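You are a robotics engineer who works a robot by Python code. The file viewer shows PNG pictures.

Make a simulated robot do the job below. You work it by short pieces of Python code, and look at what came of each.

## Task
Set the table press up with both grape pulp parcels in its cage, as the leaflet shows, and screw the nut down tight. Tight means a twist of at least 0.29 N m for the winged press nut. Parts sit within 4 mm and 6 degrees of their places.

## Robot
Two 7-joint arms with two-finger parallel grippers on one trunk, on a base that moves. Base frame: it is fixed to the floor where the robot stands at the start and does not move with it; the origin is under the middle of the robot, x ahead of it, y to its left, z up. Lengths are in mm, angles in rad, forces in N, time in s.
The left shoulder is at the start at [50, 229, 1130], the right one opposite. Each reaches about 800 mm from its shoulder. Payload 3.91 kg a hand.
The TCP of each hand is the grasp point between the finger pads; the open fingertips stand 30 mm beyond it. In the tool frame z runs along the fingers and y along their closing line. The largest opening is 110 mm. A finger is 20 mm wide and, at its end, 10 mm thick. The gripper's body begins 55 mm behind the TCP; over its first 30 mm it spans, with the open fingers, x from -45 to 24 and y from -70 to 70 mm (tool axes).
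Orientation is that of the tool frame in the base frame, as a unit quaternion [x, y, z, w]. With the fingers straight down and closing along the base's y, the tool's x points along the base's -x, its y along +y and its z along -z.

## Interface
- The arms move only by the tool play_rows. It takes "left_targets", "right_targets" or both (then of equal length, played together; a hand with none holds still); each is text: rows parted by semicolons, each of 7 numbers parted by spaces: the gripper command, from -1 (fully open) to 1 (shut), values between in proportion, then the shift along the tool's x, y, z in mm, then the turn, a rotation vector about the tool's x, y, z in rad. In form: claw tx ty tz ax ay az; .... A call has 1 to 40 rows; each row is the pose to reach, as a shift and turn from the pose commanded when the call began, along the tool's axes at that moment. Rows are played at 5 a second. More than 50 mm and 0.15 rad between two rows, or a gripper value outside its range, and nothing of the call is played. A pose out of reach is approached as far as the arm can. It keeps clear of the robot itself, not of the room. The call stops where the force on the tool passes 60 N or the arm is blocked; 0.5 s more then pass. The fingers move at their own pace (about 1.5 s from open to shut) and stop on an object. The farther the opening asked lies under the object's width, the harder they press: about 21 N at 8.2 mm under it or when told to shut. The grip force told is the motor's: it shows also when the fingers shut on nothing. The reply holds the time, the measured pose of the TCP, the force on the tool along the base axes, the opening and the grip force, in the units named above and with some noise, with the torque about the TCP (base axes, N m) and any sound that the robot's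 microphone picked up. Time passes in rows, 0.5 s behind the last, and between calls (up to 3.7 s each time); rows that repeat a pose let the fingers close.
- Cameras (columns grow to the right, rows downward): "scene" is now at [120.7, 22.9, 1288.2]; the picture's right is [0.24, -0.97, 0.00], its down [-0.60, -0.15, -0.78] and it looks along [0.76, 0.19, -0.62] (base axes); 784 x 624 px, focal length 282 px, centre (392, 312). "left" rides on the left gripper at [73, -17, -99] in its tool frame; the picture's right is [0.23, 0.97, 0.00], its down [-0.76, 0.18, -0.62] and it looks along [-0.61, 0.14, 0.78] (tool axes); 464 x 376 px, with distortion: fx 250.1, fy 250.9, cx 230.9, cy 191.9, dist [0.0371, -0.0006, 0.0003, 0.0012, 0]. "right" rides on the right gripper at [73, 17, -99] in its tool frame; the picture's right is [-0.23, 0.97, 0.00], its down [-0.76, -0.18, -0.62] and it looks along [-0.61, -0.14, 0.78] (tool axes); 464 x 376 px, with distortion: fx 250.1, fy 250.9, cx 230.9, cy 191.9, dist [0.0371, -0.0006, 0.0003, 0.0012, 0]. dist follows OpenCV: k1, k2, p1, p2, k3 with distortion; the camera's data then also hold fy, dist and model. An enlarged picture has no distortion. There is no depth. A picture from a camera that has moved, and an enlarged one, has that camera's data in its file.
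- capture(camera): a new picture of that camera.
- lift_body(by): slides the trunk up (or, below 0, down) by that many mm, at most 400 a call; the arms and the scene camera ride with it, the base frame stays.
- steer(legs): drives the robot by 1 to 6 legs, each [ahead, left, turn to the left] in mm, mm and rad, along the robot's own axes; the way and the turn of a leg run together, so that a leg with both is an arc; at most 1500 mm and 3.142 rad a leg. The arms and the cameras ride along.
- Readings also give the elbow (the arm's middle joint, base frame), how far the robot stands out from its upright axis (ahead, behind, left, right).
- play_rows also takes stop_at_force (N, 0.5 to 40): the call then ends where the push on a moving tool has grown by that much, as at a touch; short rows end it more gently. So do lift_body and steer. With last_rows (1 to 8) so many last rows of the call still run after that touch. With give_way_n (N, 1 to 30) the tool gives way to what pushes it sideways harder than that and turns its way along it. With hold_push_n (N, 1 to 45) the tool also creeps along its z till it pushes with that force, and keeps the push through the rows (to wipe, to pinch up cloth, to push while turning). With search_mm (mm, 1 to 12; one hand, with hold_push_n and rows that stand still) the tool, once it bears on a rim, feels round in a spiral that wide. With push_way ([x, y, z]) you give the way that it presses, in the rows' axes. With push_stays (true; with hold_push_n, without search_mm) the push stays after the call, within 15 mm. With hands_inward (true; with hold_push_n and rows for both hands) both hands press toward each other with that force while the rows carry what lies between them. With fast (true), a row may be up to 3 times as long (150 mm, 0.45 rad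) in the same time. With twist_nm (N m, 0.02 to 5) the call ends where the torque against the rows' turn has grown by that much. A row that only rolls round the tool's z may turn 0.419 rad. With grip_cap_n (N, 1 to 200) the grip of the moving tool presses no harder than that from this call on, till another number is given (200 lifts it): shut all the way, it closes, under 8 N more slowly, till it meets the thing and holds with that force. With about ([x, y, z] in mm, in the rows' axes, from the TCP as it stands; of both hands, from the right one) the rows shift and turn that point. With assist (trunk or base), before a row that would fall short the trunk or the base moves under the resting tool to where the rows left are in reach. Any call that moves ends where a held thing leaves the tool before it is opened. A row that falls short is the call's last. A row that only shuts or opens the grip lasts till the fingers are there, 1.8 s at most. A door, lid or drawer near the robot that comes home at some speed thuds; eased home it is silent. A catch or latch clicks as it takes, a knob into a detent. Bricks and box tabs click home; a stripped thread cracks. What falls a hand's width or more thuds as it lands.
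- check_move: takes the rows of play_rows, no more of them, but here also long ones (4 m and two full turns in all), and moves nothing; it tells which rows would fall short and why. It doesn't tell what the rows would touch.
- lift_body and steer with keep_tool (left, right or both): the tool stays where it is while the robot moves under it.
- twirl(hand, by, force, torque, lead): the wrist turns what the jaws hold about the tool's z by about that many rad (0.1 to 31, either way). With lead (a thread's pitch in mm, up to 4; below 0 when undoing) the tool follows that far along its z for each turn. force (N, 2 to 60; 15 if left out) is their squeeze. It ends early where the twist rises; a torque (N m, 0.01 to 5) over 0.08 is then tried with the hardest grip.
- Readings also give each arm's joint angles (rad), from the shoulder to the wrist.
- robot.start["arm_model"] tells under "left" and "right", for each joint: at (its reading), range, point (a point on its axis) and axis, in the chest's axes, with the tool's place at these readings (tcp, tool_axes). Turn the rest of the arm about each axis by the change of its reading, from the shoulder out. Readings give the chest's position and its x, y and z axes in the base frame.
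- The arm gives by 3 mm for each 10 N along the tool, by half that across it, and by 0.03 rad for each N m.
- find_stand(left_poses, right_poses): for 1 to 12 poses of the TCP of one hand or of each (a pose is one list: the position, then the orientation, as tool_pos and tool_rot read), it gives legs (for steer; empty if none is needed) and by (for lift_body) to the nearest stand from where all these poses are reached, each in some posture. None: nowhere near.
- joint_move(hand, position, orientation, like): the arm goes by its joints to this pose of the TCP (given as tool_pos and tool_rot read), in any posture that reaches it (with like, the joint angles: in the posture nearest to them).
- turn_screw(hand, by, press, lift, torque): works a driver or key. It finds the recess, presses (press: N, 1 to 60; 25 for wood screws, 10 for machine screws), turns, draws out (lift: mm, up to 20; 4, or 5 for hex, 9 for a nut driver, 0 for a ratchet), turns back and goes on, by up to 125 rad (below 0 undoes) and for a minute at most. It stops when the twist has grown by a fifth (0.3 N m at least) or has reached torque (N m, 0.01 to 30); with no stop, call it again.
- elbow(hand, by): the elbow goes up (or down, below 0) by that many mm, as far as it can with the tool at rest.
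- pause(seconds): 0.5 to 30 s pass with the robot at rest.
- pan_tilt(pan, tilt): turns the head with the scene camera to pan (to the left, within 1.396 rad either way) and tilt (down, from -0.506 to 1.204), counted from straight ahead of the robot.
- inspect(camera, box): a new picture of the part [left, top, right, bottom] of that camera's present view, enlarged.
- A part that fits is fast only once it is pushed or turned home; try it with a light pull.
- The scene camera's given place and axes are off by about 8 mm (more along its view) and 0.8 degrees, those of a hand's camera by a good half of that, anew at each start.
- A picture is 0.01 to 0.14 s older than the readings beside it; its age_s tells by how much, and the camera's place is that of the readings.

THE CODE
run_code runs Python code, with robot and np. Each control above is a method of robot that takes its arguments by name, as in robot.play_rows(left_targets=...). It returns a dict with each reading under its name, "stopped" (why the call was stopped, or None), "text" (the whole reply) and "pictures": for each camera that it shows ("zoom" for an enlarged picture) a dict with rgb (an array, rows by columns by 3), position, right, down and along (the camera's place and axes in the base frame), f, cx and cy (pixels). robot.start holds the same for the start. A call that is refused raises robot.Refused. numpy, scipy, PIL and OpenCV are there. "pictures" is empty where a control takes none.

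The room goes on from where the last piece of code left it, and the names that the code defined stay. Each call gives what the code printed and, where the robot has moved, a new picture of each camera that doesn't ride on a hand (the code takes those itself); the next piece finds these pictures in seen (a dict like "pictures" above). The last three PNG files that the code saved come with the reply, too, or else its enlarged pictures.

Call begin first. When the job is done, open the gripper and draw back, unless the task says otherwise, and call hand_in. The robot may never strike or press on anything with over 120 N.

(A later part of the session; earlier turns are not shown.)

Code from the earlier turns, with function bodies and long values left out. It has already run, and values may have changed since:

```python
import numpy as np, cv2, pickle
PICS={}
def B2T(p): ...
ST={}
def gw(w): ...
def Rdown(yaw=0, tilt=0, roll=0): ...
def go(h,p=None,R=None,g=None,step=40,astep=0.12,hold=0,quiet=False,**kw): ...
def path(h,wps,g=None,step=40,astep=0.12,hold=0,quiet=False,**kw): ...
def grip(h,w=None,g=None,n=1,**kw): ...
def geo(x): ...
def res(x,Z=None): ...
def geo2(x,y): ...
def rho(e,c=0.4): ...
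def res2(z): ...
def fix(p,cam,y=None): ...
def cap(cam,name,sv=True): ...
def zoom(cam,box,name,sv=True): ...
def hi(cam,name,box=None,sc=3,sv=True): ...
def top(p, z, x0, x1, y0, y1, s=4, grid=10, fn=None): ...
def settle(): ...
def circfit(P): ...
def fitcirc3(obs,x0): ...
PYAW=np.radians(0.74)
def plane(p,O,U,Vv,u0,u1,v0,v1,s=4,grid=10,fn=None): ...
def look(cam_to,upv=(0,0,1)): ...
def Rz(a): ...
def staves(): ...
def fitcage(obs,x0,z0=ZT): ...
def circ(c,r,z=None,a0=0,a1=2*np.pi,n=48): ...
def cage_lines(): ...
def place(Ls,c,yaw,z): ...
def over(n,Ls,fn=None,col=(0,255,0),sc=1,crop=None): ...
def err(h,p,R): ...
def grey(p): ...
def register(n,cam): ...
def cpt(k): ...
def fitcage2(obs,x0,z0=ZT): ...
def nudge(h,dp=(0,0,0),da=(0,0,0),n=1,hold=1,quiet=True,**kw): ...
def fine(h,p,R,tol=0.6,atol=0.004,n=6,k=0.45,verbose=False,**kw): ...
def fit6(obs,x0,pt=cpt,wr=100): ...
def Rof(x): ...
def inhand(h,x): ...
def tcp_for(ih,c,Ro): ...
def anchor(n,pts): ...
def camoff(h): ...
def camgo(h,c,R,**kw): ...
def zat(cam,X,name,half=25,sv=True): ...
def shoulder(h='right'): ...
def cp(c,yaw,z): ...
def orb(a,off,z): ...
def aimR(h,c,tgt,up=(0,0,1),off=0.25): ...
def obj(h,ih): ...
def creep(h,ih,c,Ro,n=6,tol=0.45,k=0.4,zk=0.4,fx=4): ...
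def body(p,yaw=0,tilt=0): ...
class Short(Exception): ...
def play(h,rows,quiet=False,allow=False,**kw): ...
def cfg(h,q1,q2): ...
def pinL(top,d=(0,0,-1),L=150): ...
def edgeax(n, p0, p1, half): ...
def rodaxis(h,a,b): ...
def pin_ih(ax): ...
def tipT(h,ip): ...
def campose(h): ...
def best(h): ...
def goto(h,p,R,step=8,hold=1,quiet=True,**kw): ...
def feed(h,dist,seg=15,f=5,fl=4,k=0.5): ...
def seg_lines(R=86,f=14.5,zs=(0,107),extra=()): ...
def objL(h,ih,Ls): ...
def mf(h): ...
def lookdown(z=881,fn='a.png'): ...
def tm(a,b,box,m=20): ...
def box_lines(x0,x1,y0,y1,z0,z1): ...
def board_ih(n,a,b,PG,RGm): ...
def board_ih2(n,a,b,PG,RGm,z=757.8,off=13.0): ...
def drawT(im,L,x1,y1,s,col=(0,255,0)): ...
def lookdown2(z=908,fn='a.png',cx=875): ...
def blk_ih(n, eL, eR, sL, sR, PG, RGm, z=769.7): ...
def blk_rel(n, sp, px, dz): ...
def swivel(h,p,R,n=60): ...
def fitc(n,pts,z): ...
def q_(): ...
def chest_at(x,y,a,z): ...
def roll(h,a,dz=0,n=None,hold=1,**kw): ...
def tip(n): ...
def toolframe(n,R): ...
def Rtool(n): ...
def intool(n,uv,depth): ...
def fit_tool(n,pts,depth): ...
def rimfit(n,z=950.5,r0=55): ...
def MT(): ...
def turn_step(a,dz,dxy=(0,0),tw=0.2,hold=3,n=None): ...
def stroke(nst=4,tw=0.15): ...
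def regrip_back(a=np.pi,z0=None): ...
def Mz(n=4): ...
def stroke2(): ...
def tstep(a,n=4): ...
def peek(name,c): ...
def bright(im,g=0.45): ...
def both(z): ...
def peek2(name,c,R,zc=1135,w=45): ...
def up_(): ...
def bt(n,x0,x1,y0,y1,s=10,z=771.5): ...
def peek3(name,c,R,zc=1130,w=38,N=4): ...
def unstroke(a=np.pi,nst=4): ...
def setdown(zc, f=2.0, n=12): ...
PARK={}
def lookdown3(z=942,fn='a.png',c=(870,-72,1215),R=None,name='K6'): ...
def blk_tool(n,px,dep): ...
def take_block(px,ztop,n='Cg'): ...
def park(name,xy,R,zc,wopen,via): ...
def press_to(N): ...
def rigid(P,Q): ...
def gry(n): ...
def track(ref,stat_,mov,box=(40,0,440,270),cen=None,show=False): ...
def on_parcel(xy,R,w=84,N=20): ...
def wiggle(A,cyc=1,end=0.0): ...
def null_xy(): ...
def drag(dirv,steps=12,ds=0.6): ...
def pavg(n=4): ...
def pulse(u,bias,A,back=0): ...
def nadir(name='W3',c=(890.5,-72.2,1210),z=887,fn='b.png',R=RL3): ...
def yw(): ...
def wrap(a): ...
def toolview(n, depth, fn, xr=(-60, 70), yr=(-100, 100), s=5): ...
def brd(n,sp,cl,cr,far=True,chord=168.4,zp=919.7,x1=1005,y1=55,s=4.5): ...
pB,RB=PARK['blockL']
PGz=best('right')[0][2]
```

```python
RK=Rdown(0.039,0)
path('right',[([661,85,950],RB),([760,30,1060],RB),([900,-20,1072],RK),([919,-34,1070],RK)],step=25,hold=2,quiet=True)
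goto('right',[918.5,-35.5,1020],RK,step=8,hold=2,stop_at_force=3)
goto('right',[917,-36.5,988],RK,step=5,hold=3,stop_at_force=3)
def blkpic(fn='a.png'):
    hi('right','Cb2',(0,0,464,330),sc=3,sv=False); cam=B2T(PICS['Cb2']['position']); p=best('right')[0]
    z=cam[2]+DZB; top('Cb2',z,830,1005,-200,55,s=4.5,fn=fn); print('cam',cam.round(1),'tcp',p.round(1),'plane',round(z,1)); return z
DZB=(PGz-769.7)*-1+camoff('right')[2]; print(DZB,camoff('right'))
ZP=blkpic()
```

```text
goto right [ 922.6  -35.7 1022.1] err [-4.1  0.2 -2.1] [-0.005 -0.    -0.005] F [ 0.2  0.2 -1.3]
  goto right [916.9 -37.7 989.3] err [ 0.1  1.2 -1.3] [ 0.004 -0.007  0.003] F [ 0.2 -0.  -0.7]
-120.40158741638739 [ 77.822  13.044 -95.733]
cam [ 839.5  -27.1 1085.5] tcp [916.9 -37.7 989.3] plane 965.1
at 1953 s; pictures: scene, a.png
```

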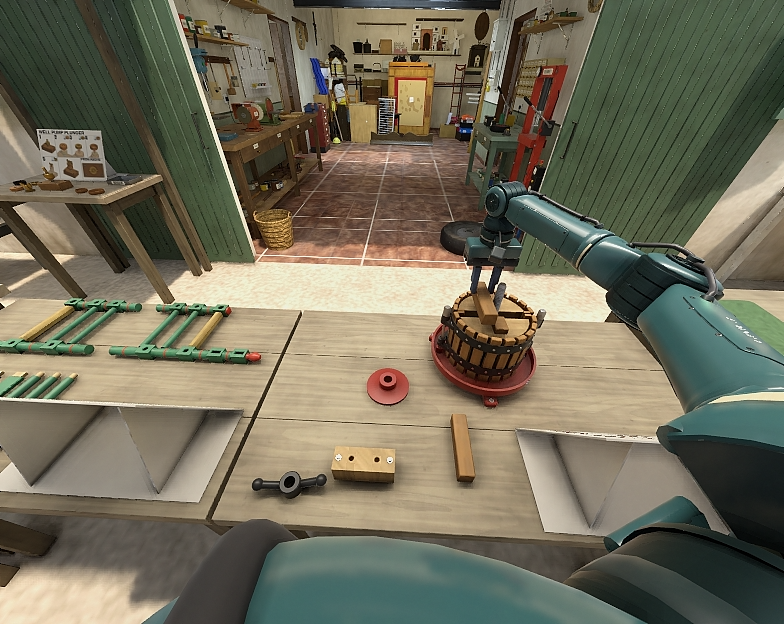

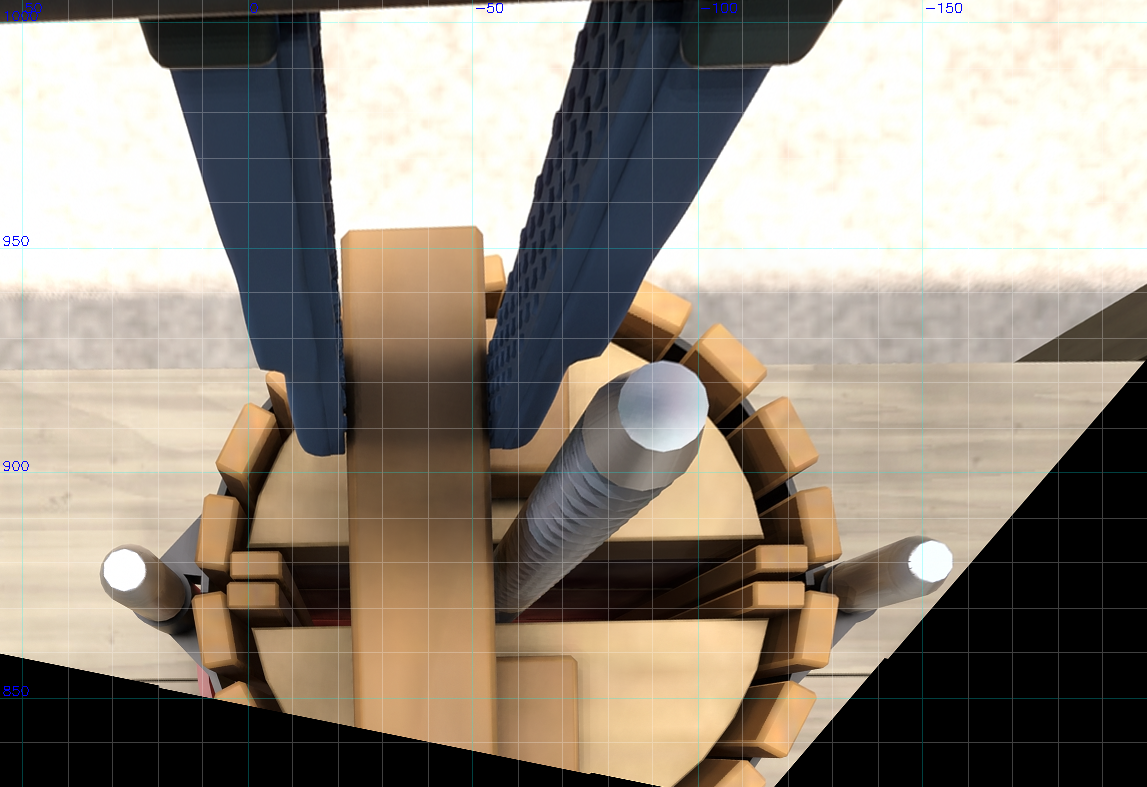

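```python
def brel(sp,eL,eR,sL,sR,zp,n='Cb2',x1=1005,y1=55,s=4.5):
    cam=B2T(PICS[n]['position']); T=lambda uv: np.array([x1-uv[1]/s,y1-uv[0]/s])
    S=cam[:2]+(T(sp)-cam[:2])*(cam[2]-1001)/(cam[2]-zp); a,b,c,d=map(T,(eL,eR,sL,sR))
    u=((a-c)/np.linalg.norm(a-c)+(b-d)/np.linalg.norm(b-d))/2; u/=np.linalg.norm(u); cen=(a+b)/2-u*63.3; rel=Rz(-PYAW)[:2,:2]@(cen-S)
    print('S',S.round(1),'rel',rel.round(1),'yaw rel %.2f'%np.degrees(np.arctan2(u[1],u[0])-PYAW),'w %.1f'%np.linalg.norm(a-b)); return rel
rel=brel((663,406),(341,240),(483,236),(356,725),(498,750),ZP)
d=np.array([-0.6,34.5])-rel; print(d)
nudge('right',[d[0],d[1],0],n=1,hold=2)
nudge('right',[0,0,-19],n=7,hold=3,stop_at_force=2.5); print(best('right')[0].round(1),mf('right'))
ZP=blkpic()
```

```text
S [892.3 -72.9] rel [-3.  34.4] yaw rel 0.98 w 31.6
[2.416 0.053]
[918.6 -38.1 968.9] [ 0.1 -0.1 -1. ]
cam [ 840.9  -27.9 1064.1] tcp [918.6 -38.1 968.9] plane 943.7
at 1956 s; pictures: scene, a.png
```

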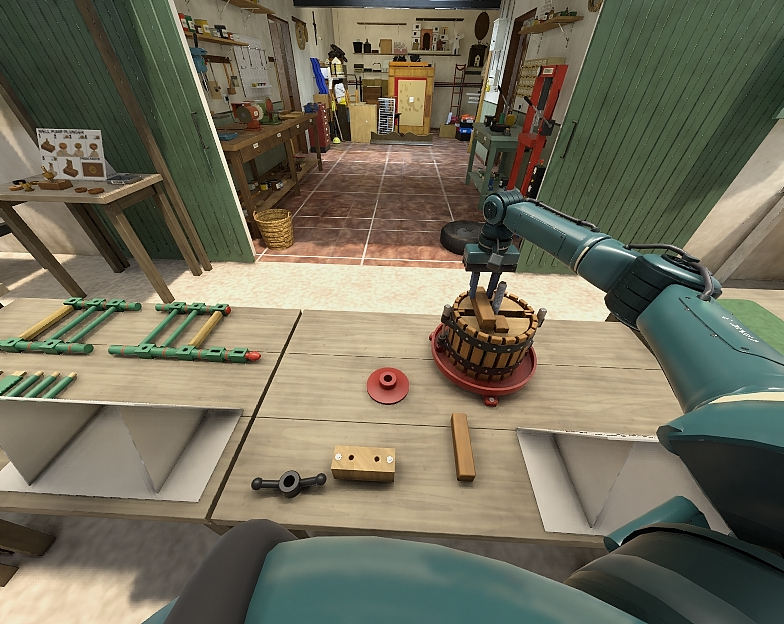

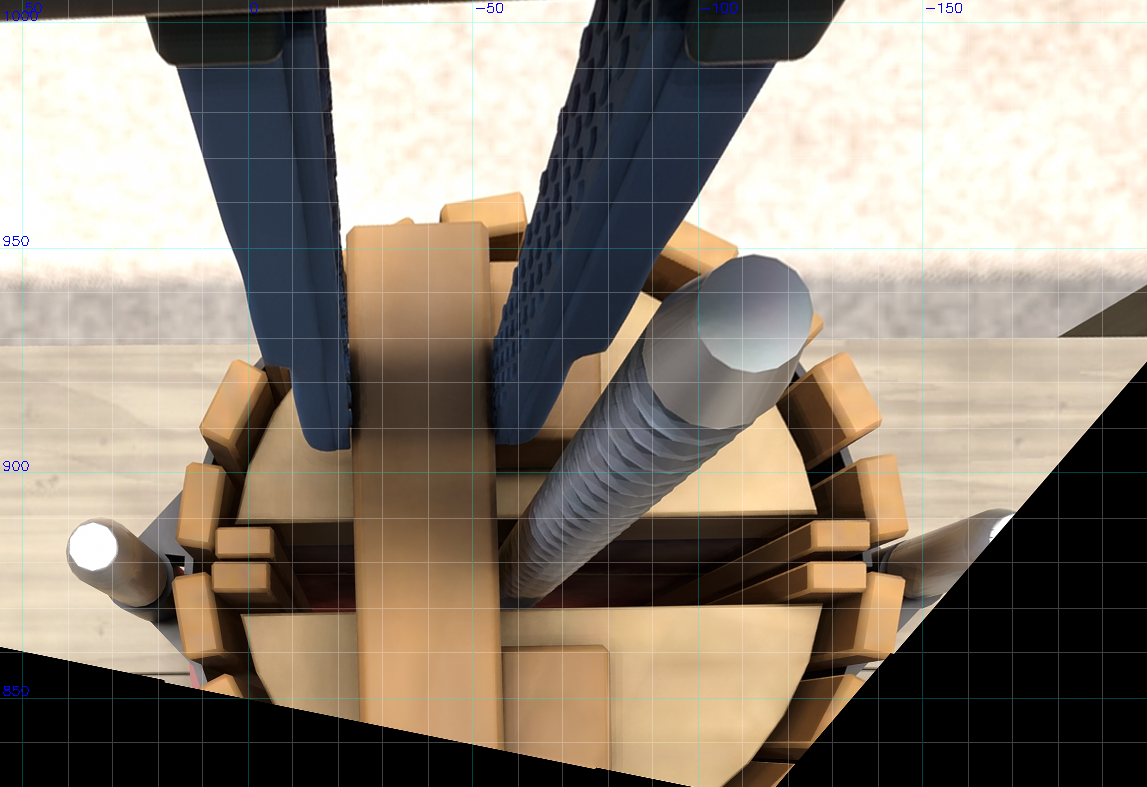

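```python
rel=brel((756,314),(346,236),(488,231),(361,720),(505,748),ZP)
d=np.array([-0.7,34.3])-rel; print(d)
r=nudge('right',[d[0],d[1],-1],n=1,hold=2)
r=nudge('right',[0,0,-8],n=8,hold=1,stop_at_force=2); nudge('right',hold=3); print(best('right')[0].round(1),mf('right'),bool(r['stopped']))
ZP=blkpic()
```

```text
S [890.3 -72.5] rel [-0.1 32.8] yaw rel 1.09 w 31.6
[-0.629  1.494]
right t 1958.1 p [917.5 -36.7 965.9] z [-0.006 -0.004 -1.   ] yaw 0.036 w 31.3 gf 21.0 F [-1.3 -0.3  0.3] M [-0.02 -0.11  0.01] stop: stopped in row 6 (right hand): the force on the tool changed by as much as was asked; the commanded pose now lies on the row's line, as far along as the tool got
  >> stopped in row 6 (right hand): the force on the tool changed by as much as was asked; the commanded pose now lies on the row's line, as far along as the tool got
[917.5 -35.5 965.4] [-0.4 -0.2  0.2] True
cam [ 839.2  -25.1 1061.8] tcp [917.5 -35.5 965.4] plane 941.4
at 1959 s; pictures: scene, a.png
```

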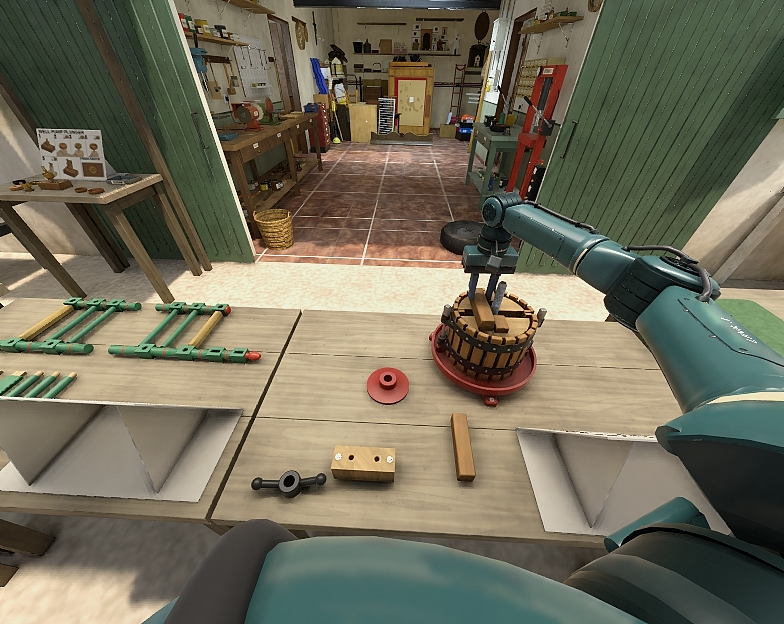

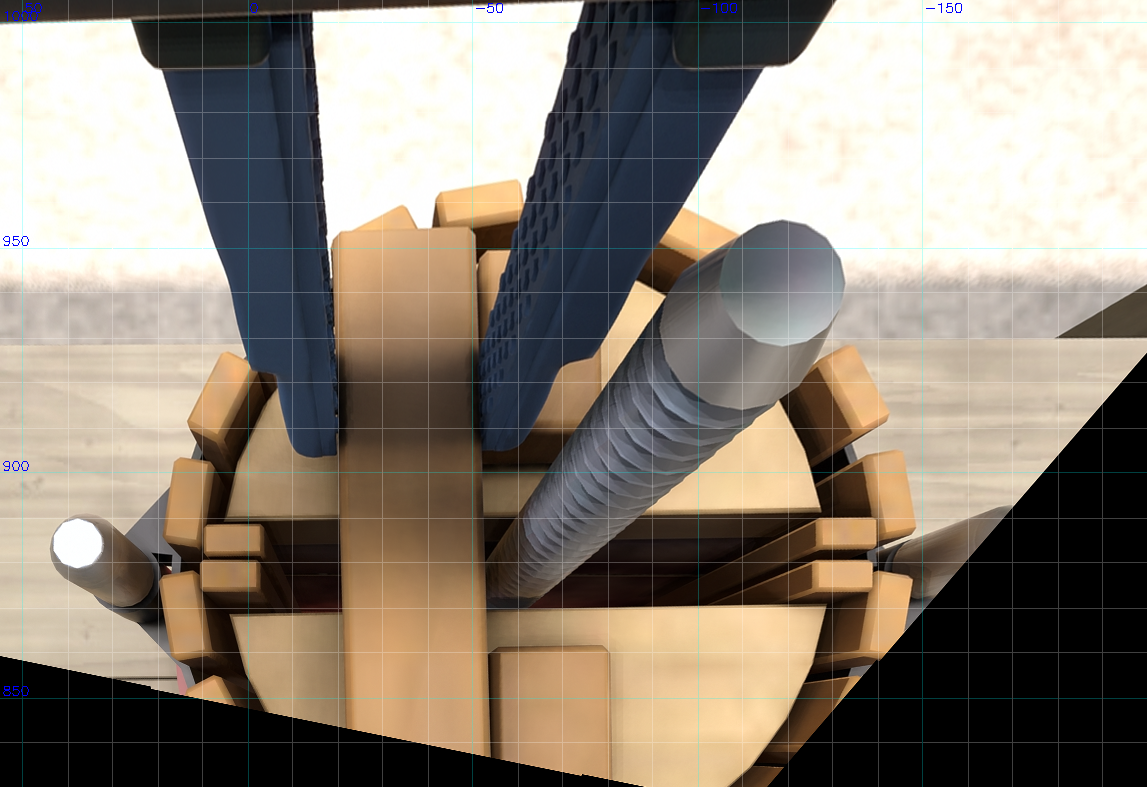

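```python
nudge('right',[0,0,1.5],n=1,hold=2); nudge('right',[1.3,-1.2,0],n=1,hold=3); print(best('right')[0].round(1))
for i in range(6):
    nudge('right',[0,0,-0.7],hold=3); F=mf('right'); print(best('right')[0].round(1),F)
    if F[2]>-0.2: break
ZP=blkpic()
```

```text
[918.6 -37.  966.5]
[918.6 -37.  966.5] [-0.2 -0.1 -1. ]
[918.8 -37.1 966.1] [ 0.   0.3 -1.4]
[919.5 -36.9 964.9] [-0.4  0.1 -0.9]
[919.8 -37.6 965.2] [-0.7 -0.2  1.5]
cam [ 840.9  -28.  1061.9] tcp [919.8 -37.6 965.2] plane 941.5
at 1964 s; pictures: scene, a.png
```

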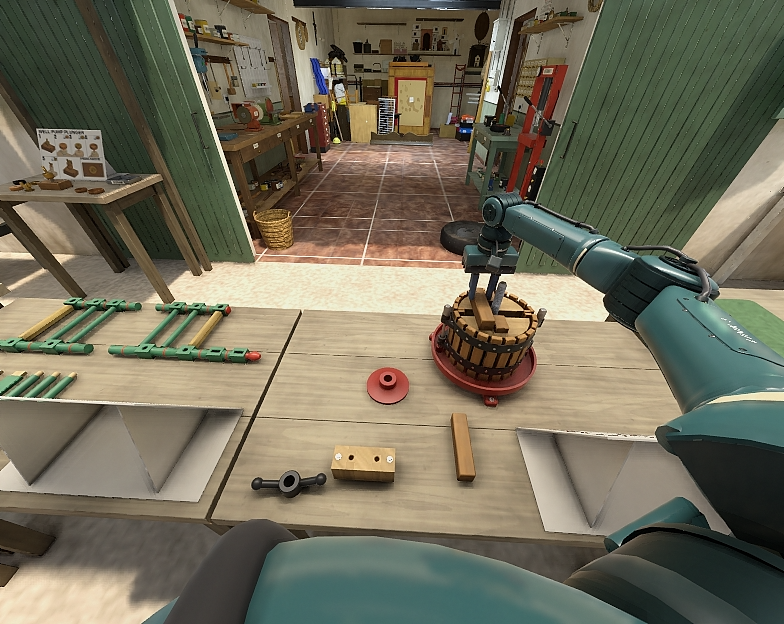

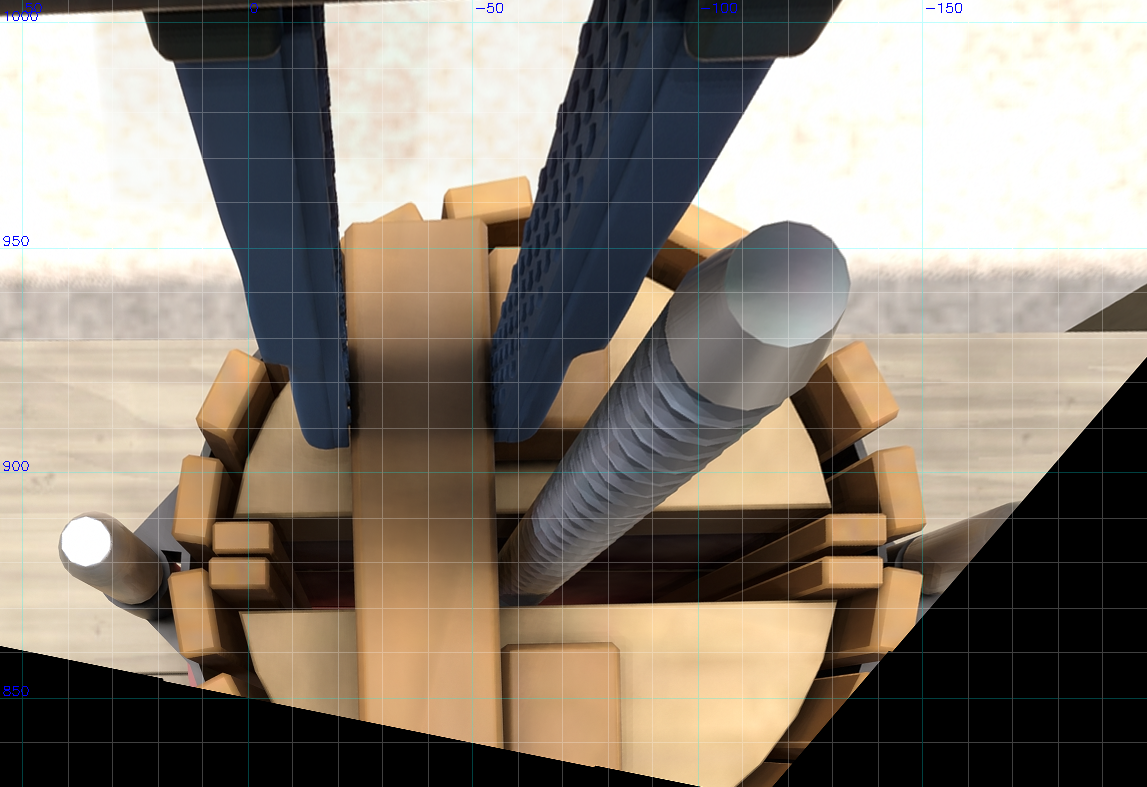

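```python
grip('right',37,n=2,quiet=True); grip('right',41,n=2,quiet=True)
nudge('right',[1,0,20],n=4,hold=0); nudge('right',[3,2,85],n=4,hold=0)
pB,RB=PARK['blockR']
path('right',[([780,0,1070],RB),([680,14,980],RB),(pB+[0,0,90],RB)],g=gw(48),step=30,hold=2,quiet=True); q_()
goto('right',pB+[0,0,25],RB,step=12,hold=3)
hi('right','Cg',(60,0,464,300),sc=3,sv=False); top('Cg',769.7,560,720,-70,90,s=5,fn='b.png'); print(best('right')[0].round(1))
```

```text
[ 0.97  1.22 -1.35  2.12  1.22 -1.39  1.31] [ 571. -268. 1134.]
  goto right [659.7  14.4 813.5] err [1.  0.1 3.4] [ 0.001 -0.002  0.003] F [-0.  -0.1 -0.7]
[659.7  14.4 813.5]
at 1974 s; pictures: scene, b.png
```

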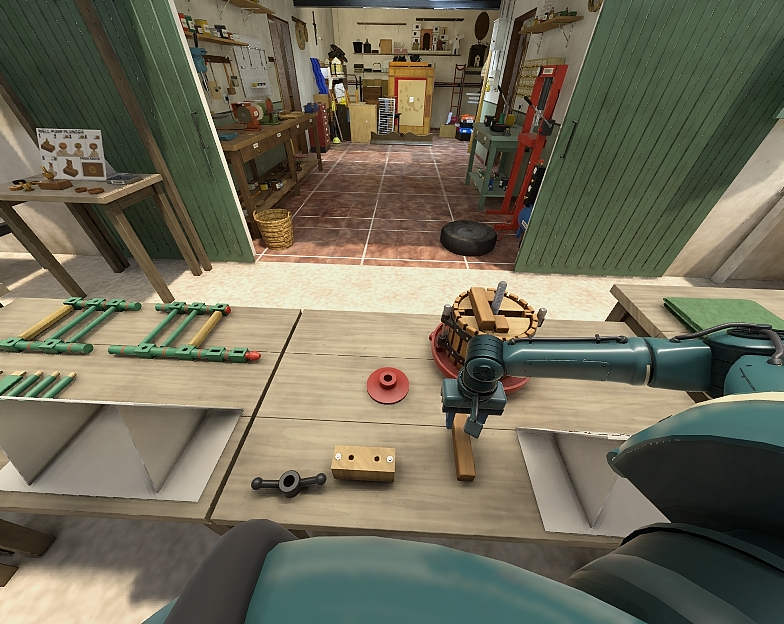

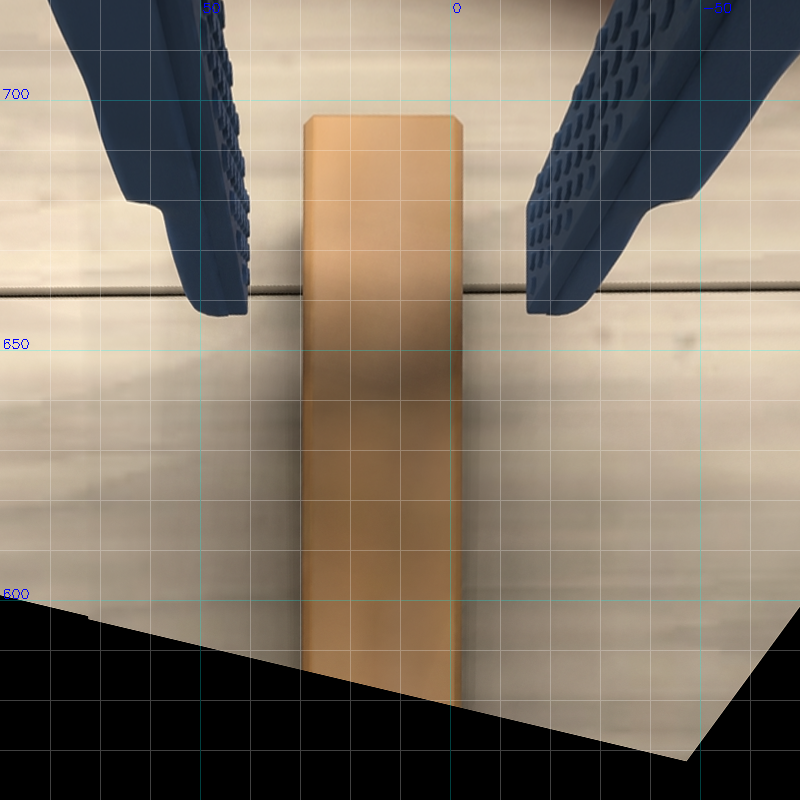

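```python
goto('right',[659.8,13.8,793.5],RB,step=6,hold=2,stop_at_force=3); print(best('right')[0].round(1))
grip('right',36,n=2,quiet=True); grip('right',g=1,n=2,quiet=True); nudge('right',hold=3); PGz=best('right')[0][2]; print(mf('right'),ST['right_grip_width'],best('right')[0].round(1))
nudge('right',[0,0,25],n=4,hold=3); print(mf('right'))
hi('right','Cb',(60,0,464,300),sc=3,sv=False); toolview('Cb',PGz-769.7,'b.png',xr=(-60,90),yr=(-50,50),s=6)
DZB=(PGz-769.7)*-1+camoff('right')[2]
RK=Rdown(0.037,0)
path('right',[([661,14,1000],RB),([740,-60,1075],RB),([880,-125,1075],RK),([919,-112,1072],RK)],step=25,hold=2,quiet=True)
goto('right',[919.5,-108,1020],RK,step=8,hold=2,stop_at_force=3)
goto('right',[919.5,-106,990],RK,step=5,hold=3,stop_at_force=3)
ZP=blkpic()
```

```text
goto right [660.6  13.4 793.9] err [-0.8  0.4 -0.4] [ 0.001 -0.002  0.003] F [ 0.2 -0.2  0.8]
[660.6  13.4 793.9]
[-0.1  0.1  0. ] 31.4 [660.1  13.2 793.8]
[-0.3 -0.5 -0.7]
  goto right [ 919.7 -105.3 1019.7] err [-0.2 -2.7  0.3] [-0.004  0.003 -0.007] F [-0.   0.5 -1.1]
  goto right [ 919.4 -107.   988.1] err [0.1 1.  1.9] [-0.005 -0.004  0.004] F [ 1.1 -0.3 -0.7]
cam [ 840.9  -96.6 1083.9] tcp [ 919.4 -107.   988.1] plane 964.1
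at 1989 s; pictures: scene, b.png, a.png
```

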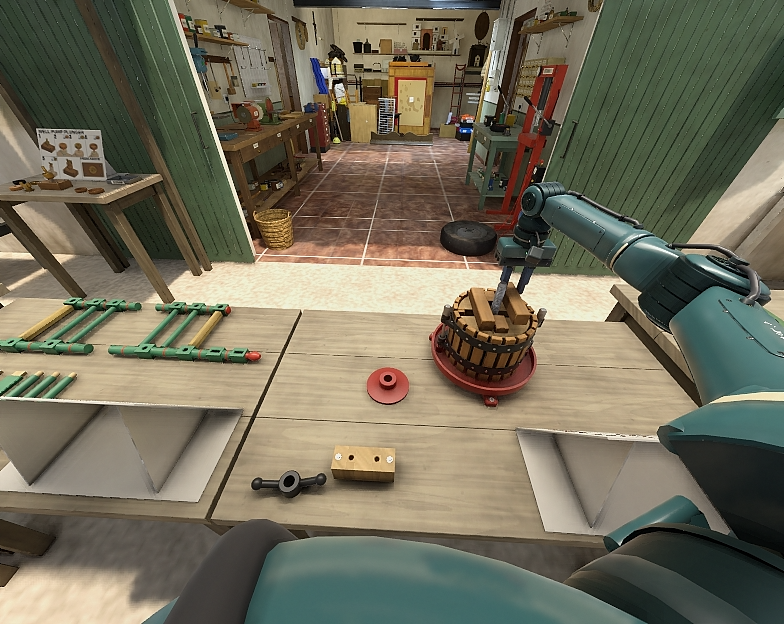

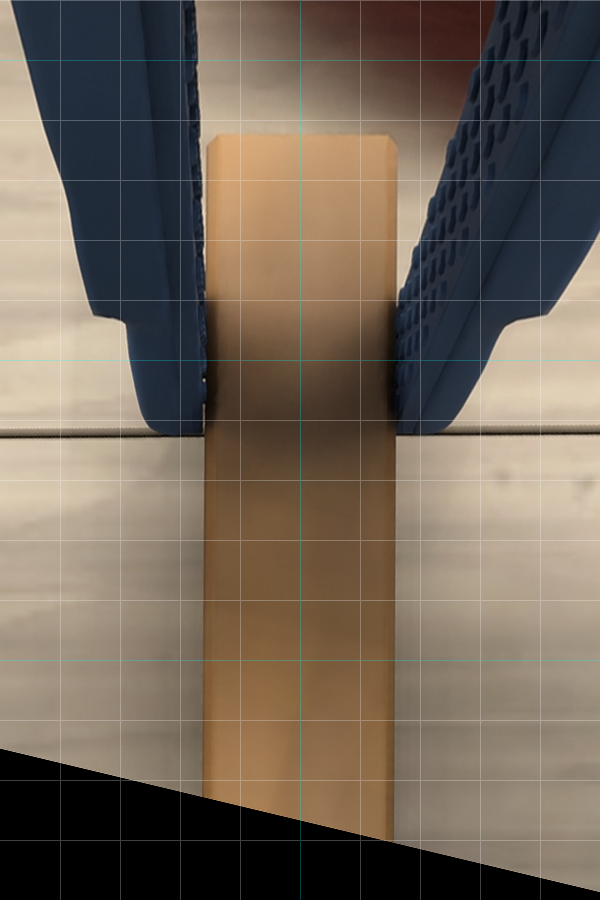

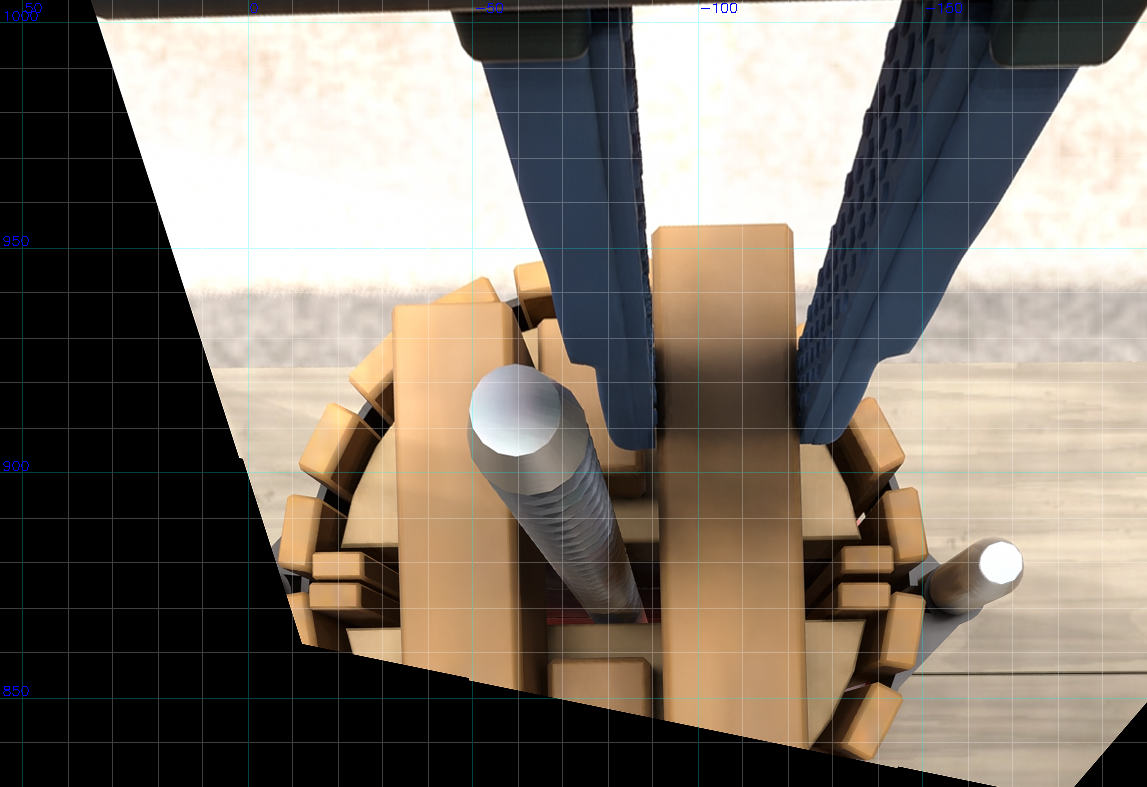

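```python
rel=brel((516,410),(652,235),(793,232),(664,715),(808,745),ZP)
nudge('right',[1.8,1.4,0],[0,0,0.003],n=1,hold=2)
nudge('right',[0,0,-20],n=7,hold=3,stop_at_force=2.5); print(best('right')[0].round(1),mf('right'))
ZP=blkpic()
```

```text
S [891.4 -71.1] rel [ -2.  -36.2] yaw rel 0.81 w 31.3
[ 921.2 -104.4  968. ] [-0.1  0.1 -1. ]
cam [ 842.   -94.9 1064.2] tcp [ 921.2 -104.4  968. ] plane 944.4
at 1992 s; pictures: scene, a.png
```

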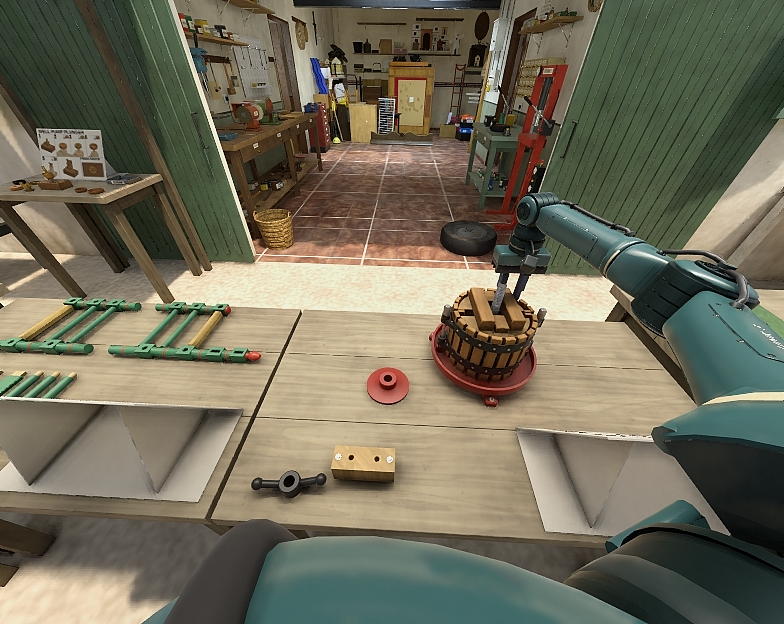

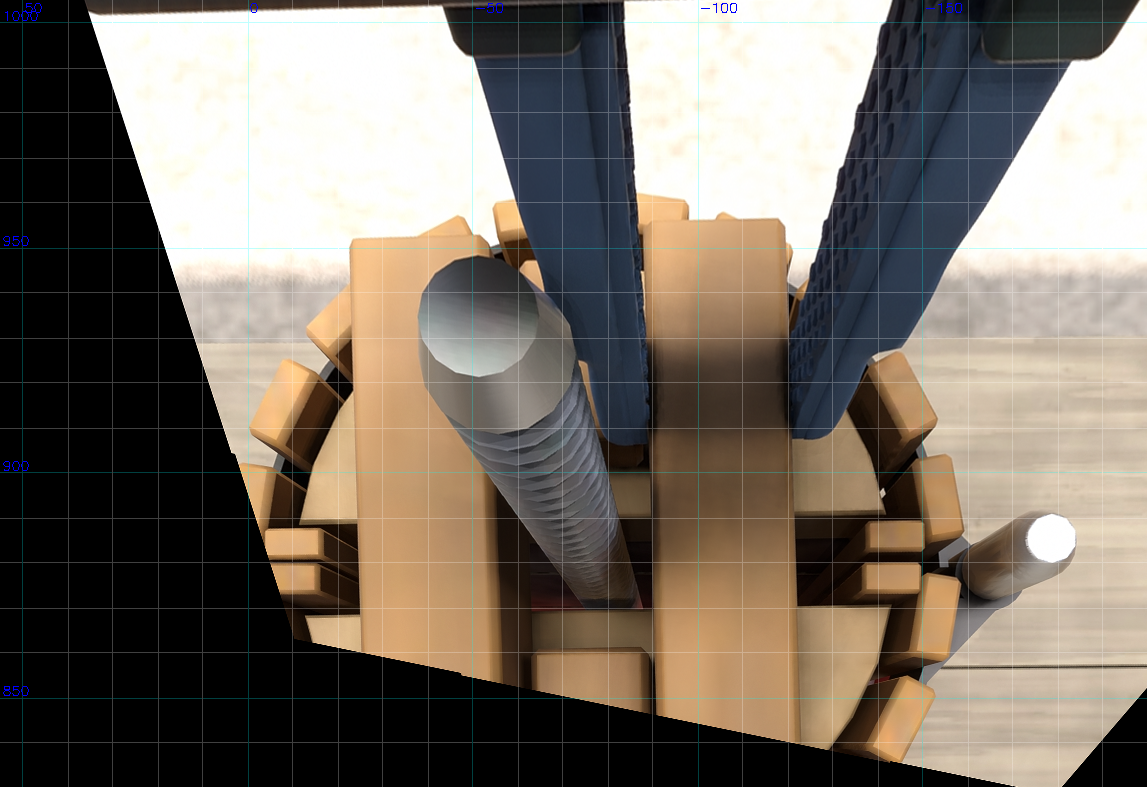

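```python
rel=brel((479,316),(644,230),(785,226),(657,712),(801,740),ZP)
nudge('right',[0,-0.8,-1.0],n=1,hold=3)
for i in range(8):
    nudge('right',[0,0,-0.7],hold=3); F=mf('right'); print(best('right')[0].round(1),F)
    if F[2]>-0.2: break
grip('right',37,n=2,quiet=True); grip('right',41,n=2,quiet=True)
nudge('right',[1,0,20],n=4,hold=0); nudge('right',[3,-2,90],n=4,hold=0)
go('right',[840,-80,1120],Rdown(1.5,0),quiet=True)
nadir('W6',c=(890.5,-72.2,1260),z=939.5)
```

```text
S [891. -72.] rel [ -0.3 -33.6] yaw rel 0.92 w 31.3
[ 922.3 -105.1  966.9] [-0.2  0.  -1.1]
[ 922.4 -105.5  966.7] [-0.1  0.1 -0.9]
[ 921.9 -106.3  966.2] [ 0.1  0.1 -1.2]
[ 922.  -105.8  966. ] [ 0.1 -0.2 -0.9]
[ 922.  -106.1  965.6] [-0.5 -0.4  1.5]
[ 889.1  -74.2 1258.2] [ 848.4  -48.4 1144.3]
at 2007 s; pictures: scene, b.png
```

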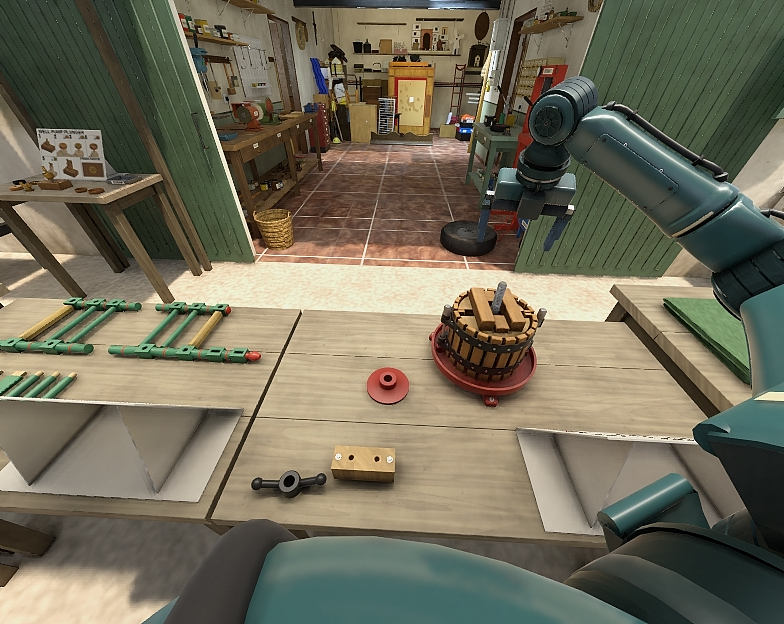

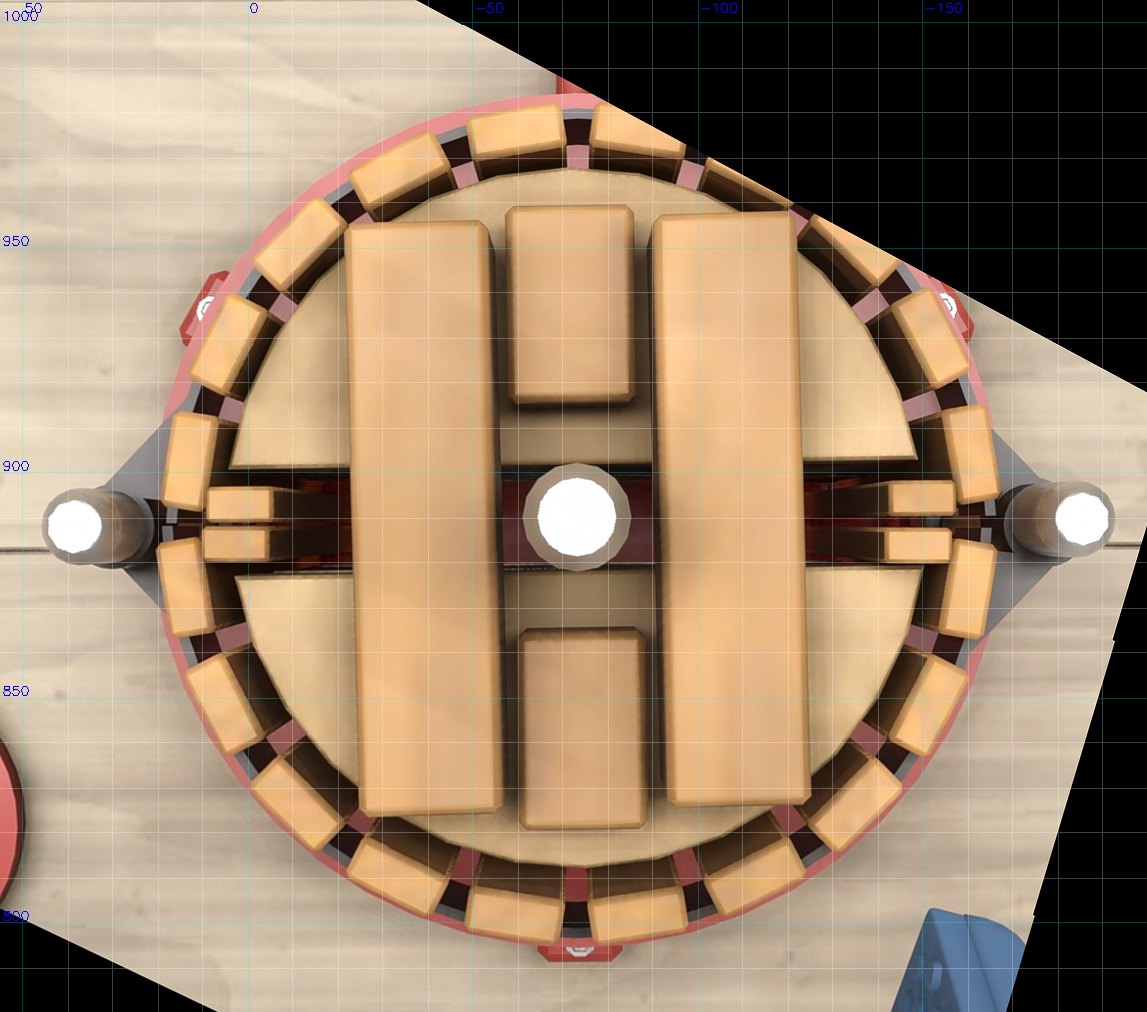

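```python
pB,RB=PARK['plate']
path('right',[([800,60,1120],Rdown(1.6,0)),([780,180,1000],RB),(pB+[0,0,90],RB)],g=gw(62),step=30,hold=2,quiet=True); q_()
goto('right',pB+[0,0,30],RB,step=12,hold=3)
hi('right','Cg',(60,0,464,300),sc=3,sv=False); pz=best('right')[0]; print(pz.round(1)); toolview('Cg',pz[2]-774.2,'a.png',xr=(-70,70),yr=(-70,70),s=6)
toolview('Pi',789.7-774.2,'b.png',xr=(-70,70),yr=(-70,70),s=6);
```

```text
[ 1.27  0.59 -1.51  1.4   1.34 -1.43  0.41] [ 657.  -90. 1122.]
  goto right [781.6 176.8 817.3] err [-1.3  2.9  2.4] [-0.001 -0.003 -0.003] F [ 0.7 -0.3 -0.1]
[781.6 176.8 817.3]
at 2014 s; pictures: scene, a.png, b.png
```

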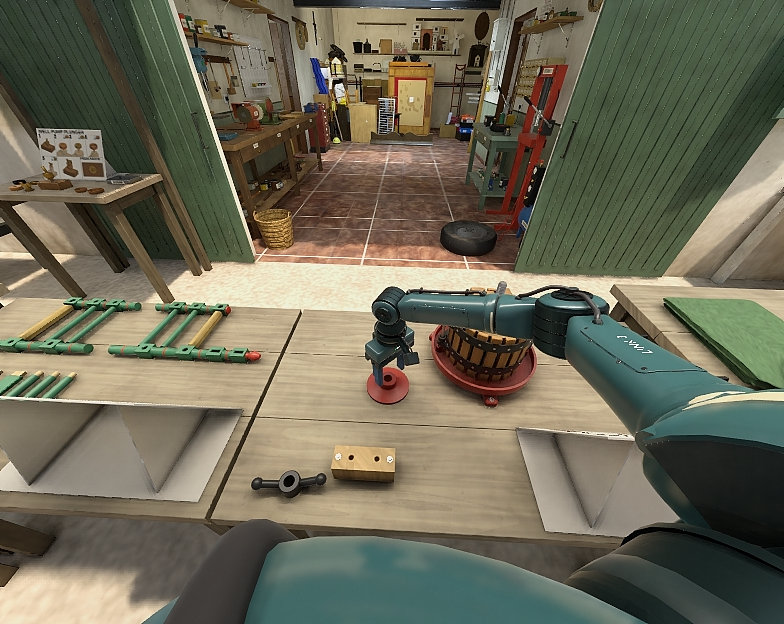

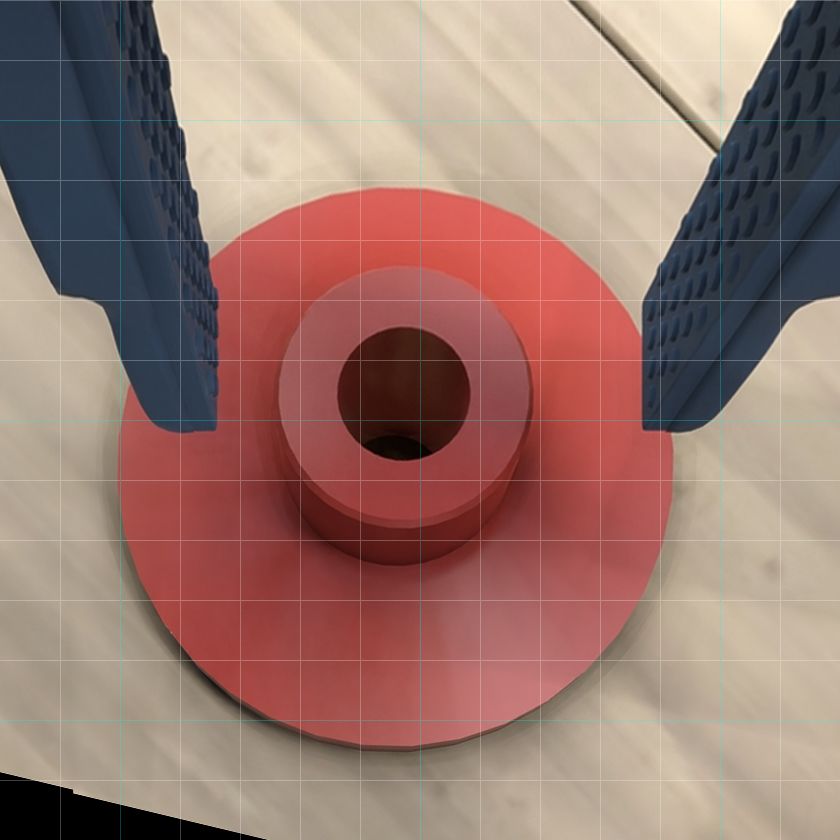

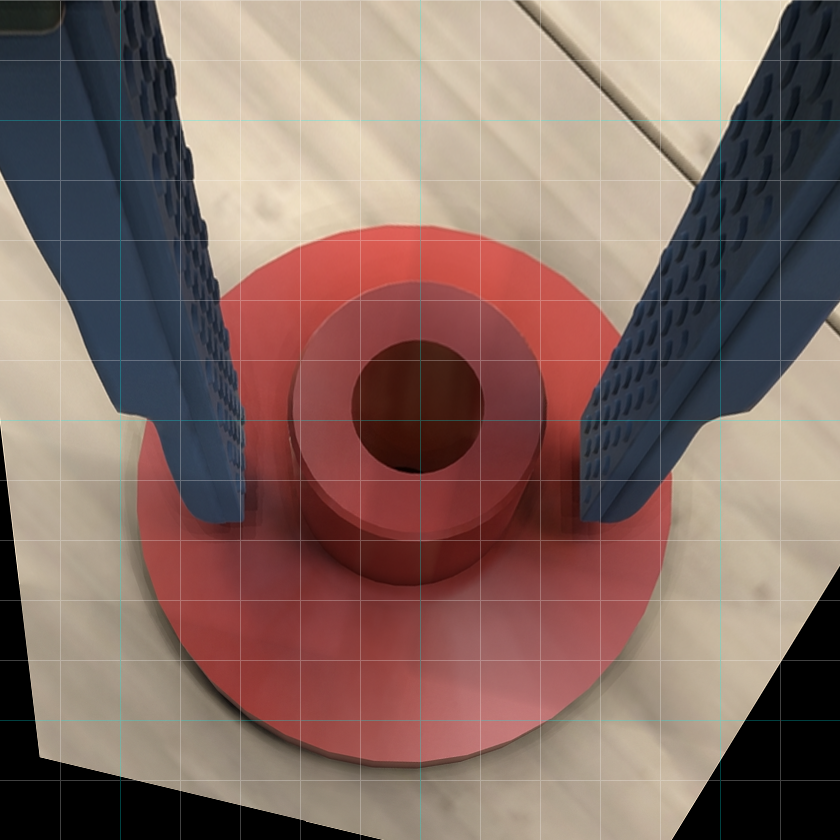

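```python
p,R=best('right'); d=R@[-4.0,2.7,0]; tg=np.array([p[0]+d[0],p[1]+d[1],790.0]); print(tg.round(1))
goto('right',tg+[0,0,6],RB,step=6,hold=2,stop_at_force=3); goto('right',tg,RB,step=3,hold=3,stop_at_force=3)
grip('right',47,n=2,quiet=True); grip('right',g=1,n=3,quiet=True); nudge('right',hold=3); PGz=best('right')[0][2]; print(mf('right'),ST['right_grip_width'],best('right')[0].round(1))
nudge('right',[0,0,20],n=5,hold=3); print(mf('right'))
hi('right','Cb',(60,0,464,300),sc=3,sv=False); toolview('Cb',PGz-774.2,'a.png',xr=(-70,70),yr=(-70,70),s=6);
```

```text
[782.4 181.5 790. ]
  goto right [780.2 182.2 797.3] err [ 2.1 -0.7 -1.3] [-0.     0.004  0.005] F [ 0.1 -0.8 -0.3]
  goto right [784.  181.5 789.4] err [-1.7 -0.   0.6] [ 0.    -0.004 -0.003] F [ 0.4 -0.1 -0.2]
[-2.6 -0.5  0.6] 42.9 [782.6 182.7 789.9]
[-0.3  0.  -8.9]
at 2022 s; pictures: scene, a.png
```

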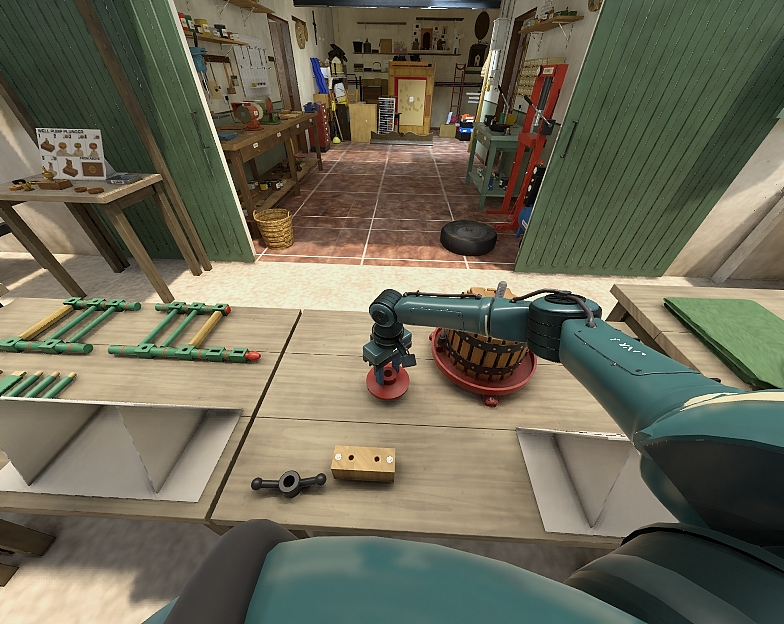

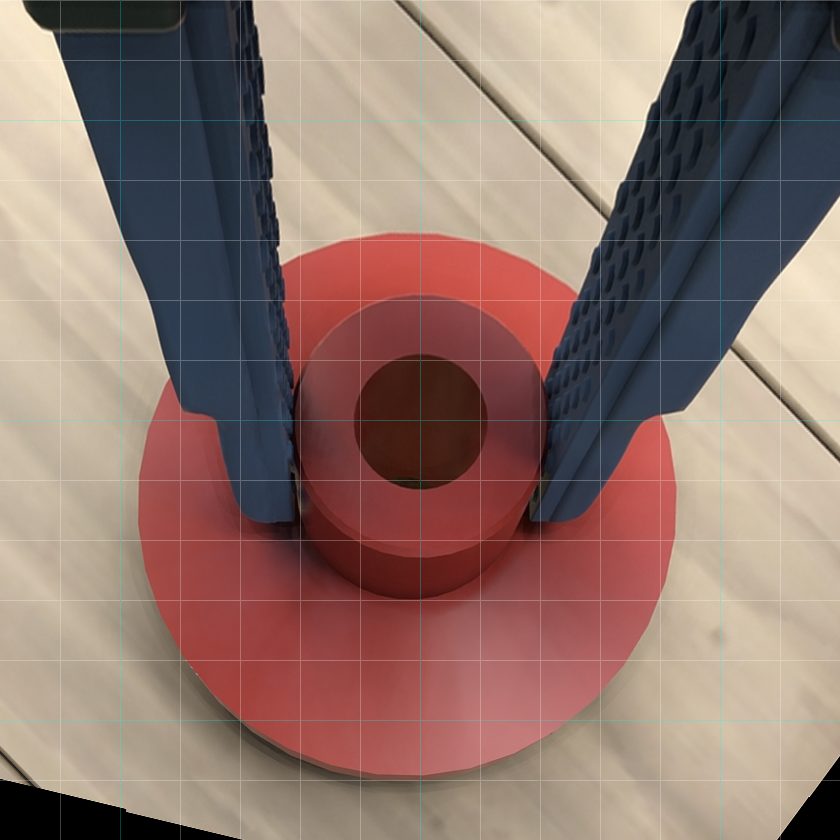

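```python
path('right',[([782,182,1000],RB),([790,160,1068],RB),([880,-50,1070],RB),([891,-72.2,1066],RB)],step=15,hold=3,quiet=True)
goto('right',[891.2,-72.3,1058],RB,step=3,hold=3,stop_at_force=3)
print(best('right')[0].round(1),mf('right'))
hi('right','Cb2',(60,0,464,300),sc=3,sv=False); toolview('Cb2',PGz-774.2,'a.png',xr=(-70,70),yr=(-70,70),s=6); hi('scene','S2',(450,200,570,340),sc=5);
```

```text
goto right [ 891.2  -72.3 1059.7] err [-0.  -0.  -1.7] [-0.001 -0.    -0.005] F [ 0.1  0.3 -8.9]
[ 891.2  -72.3 1059.7] [ 0.1  0.  -9.3]
at 2031 s; pictures: scene, a.png, S2.png
```

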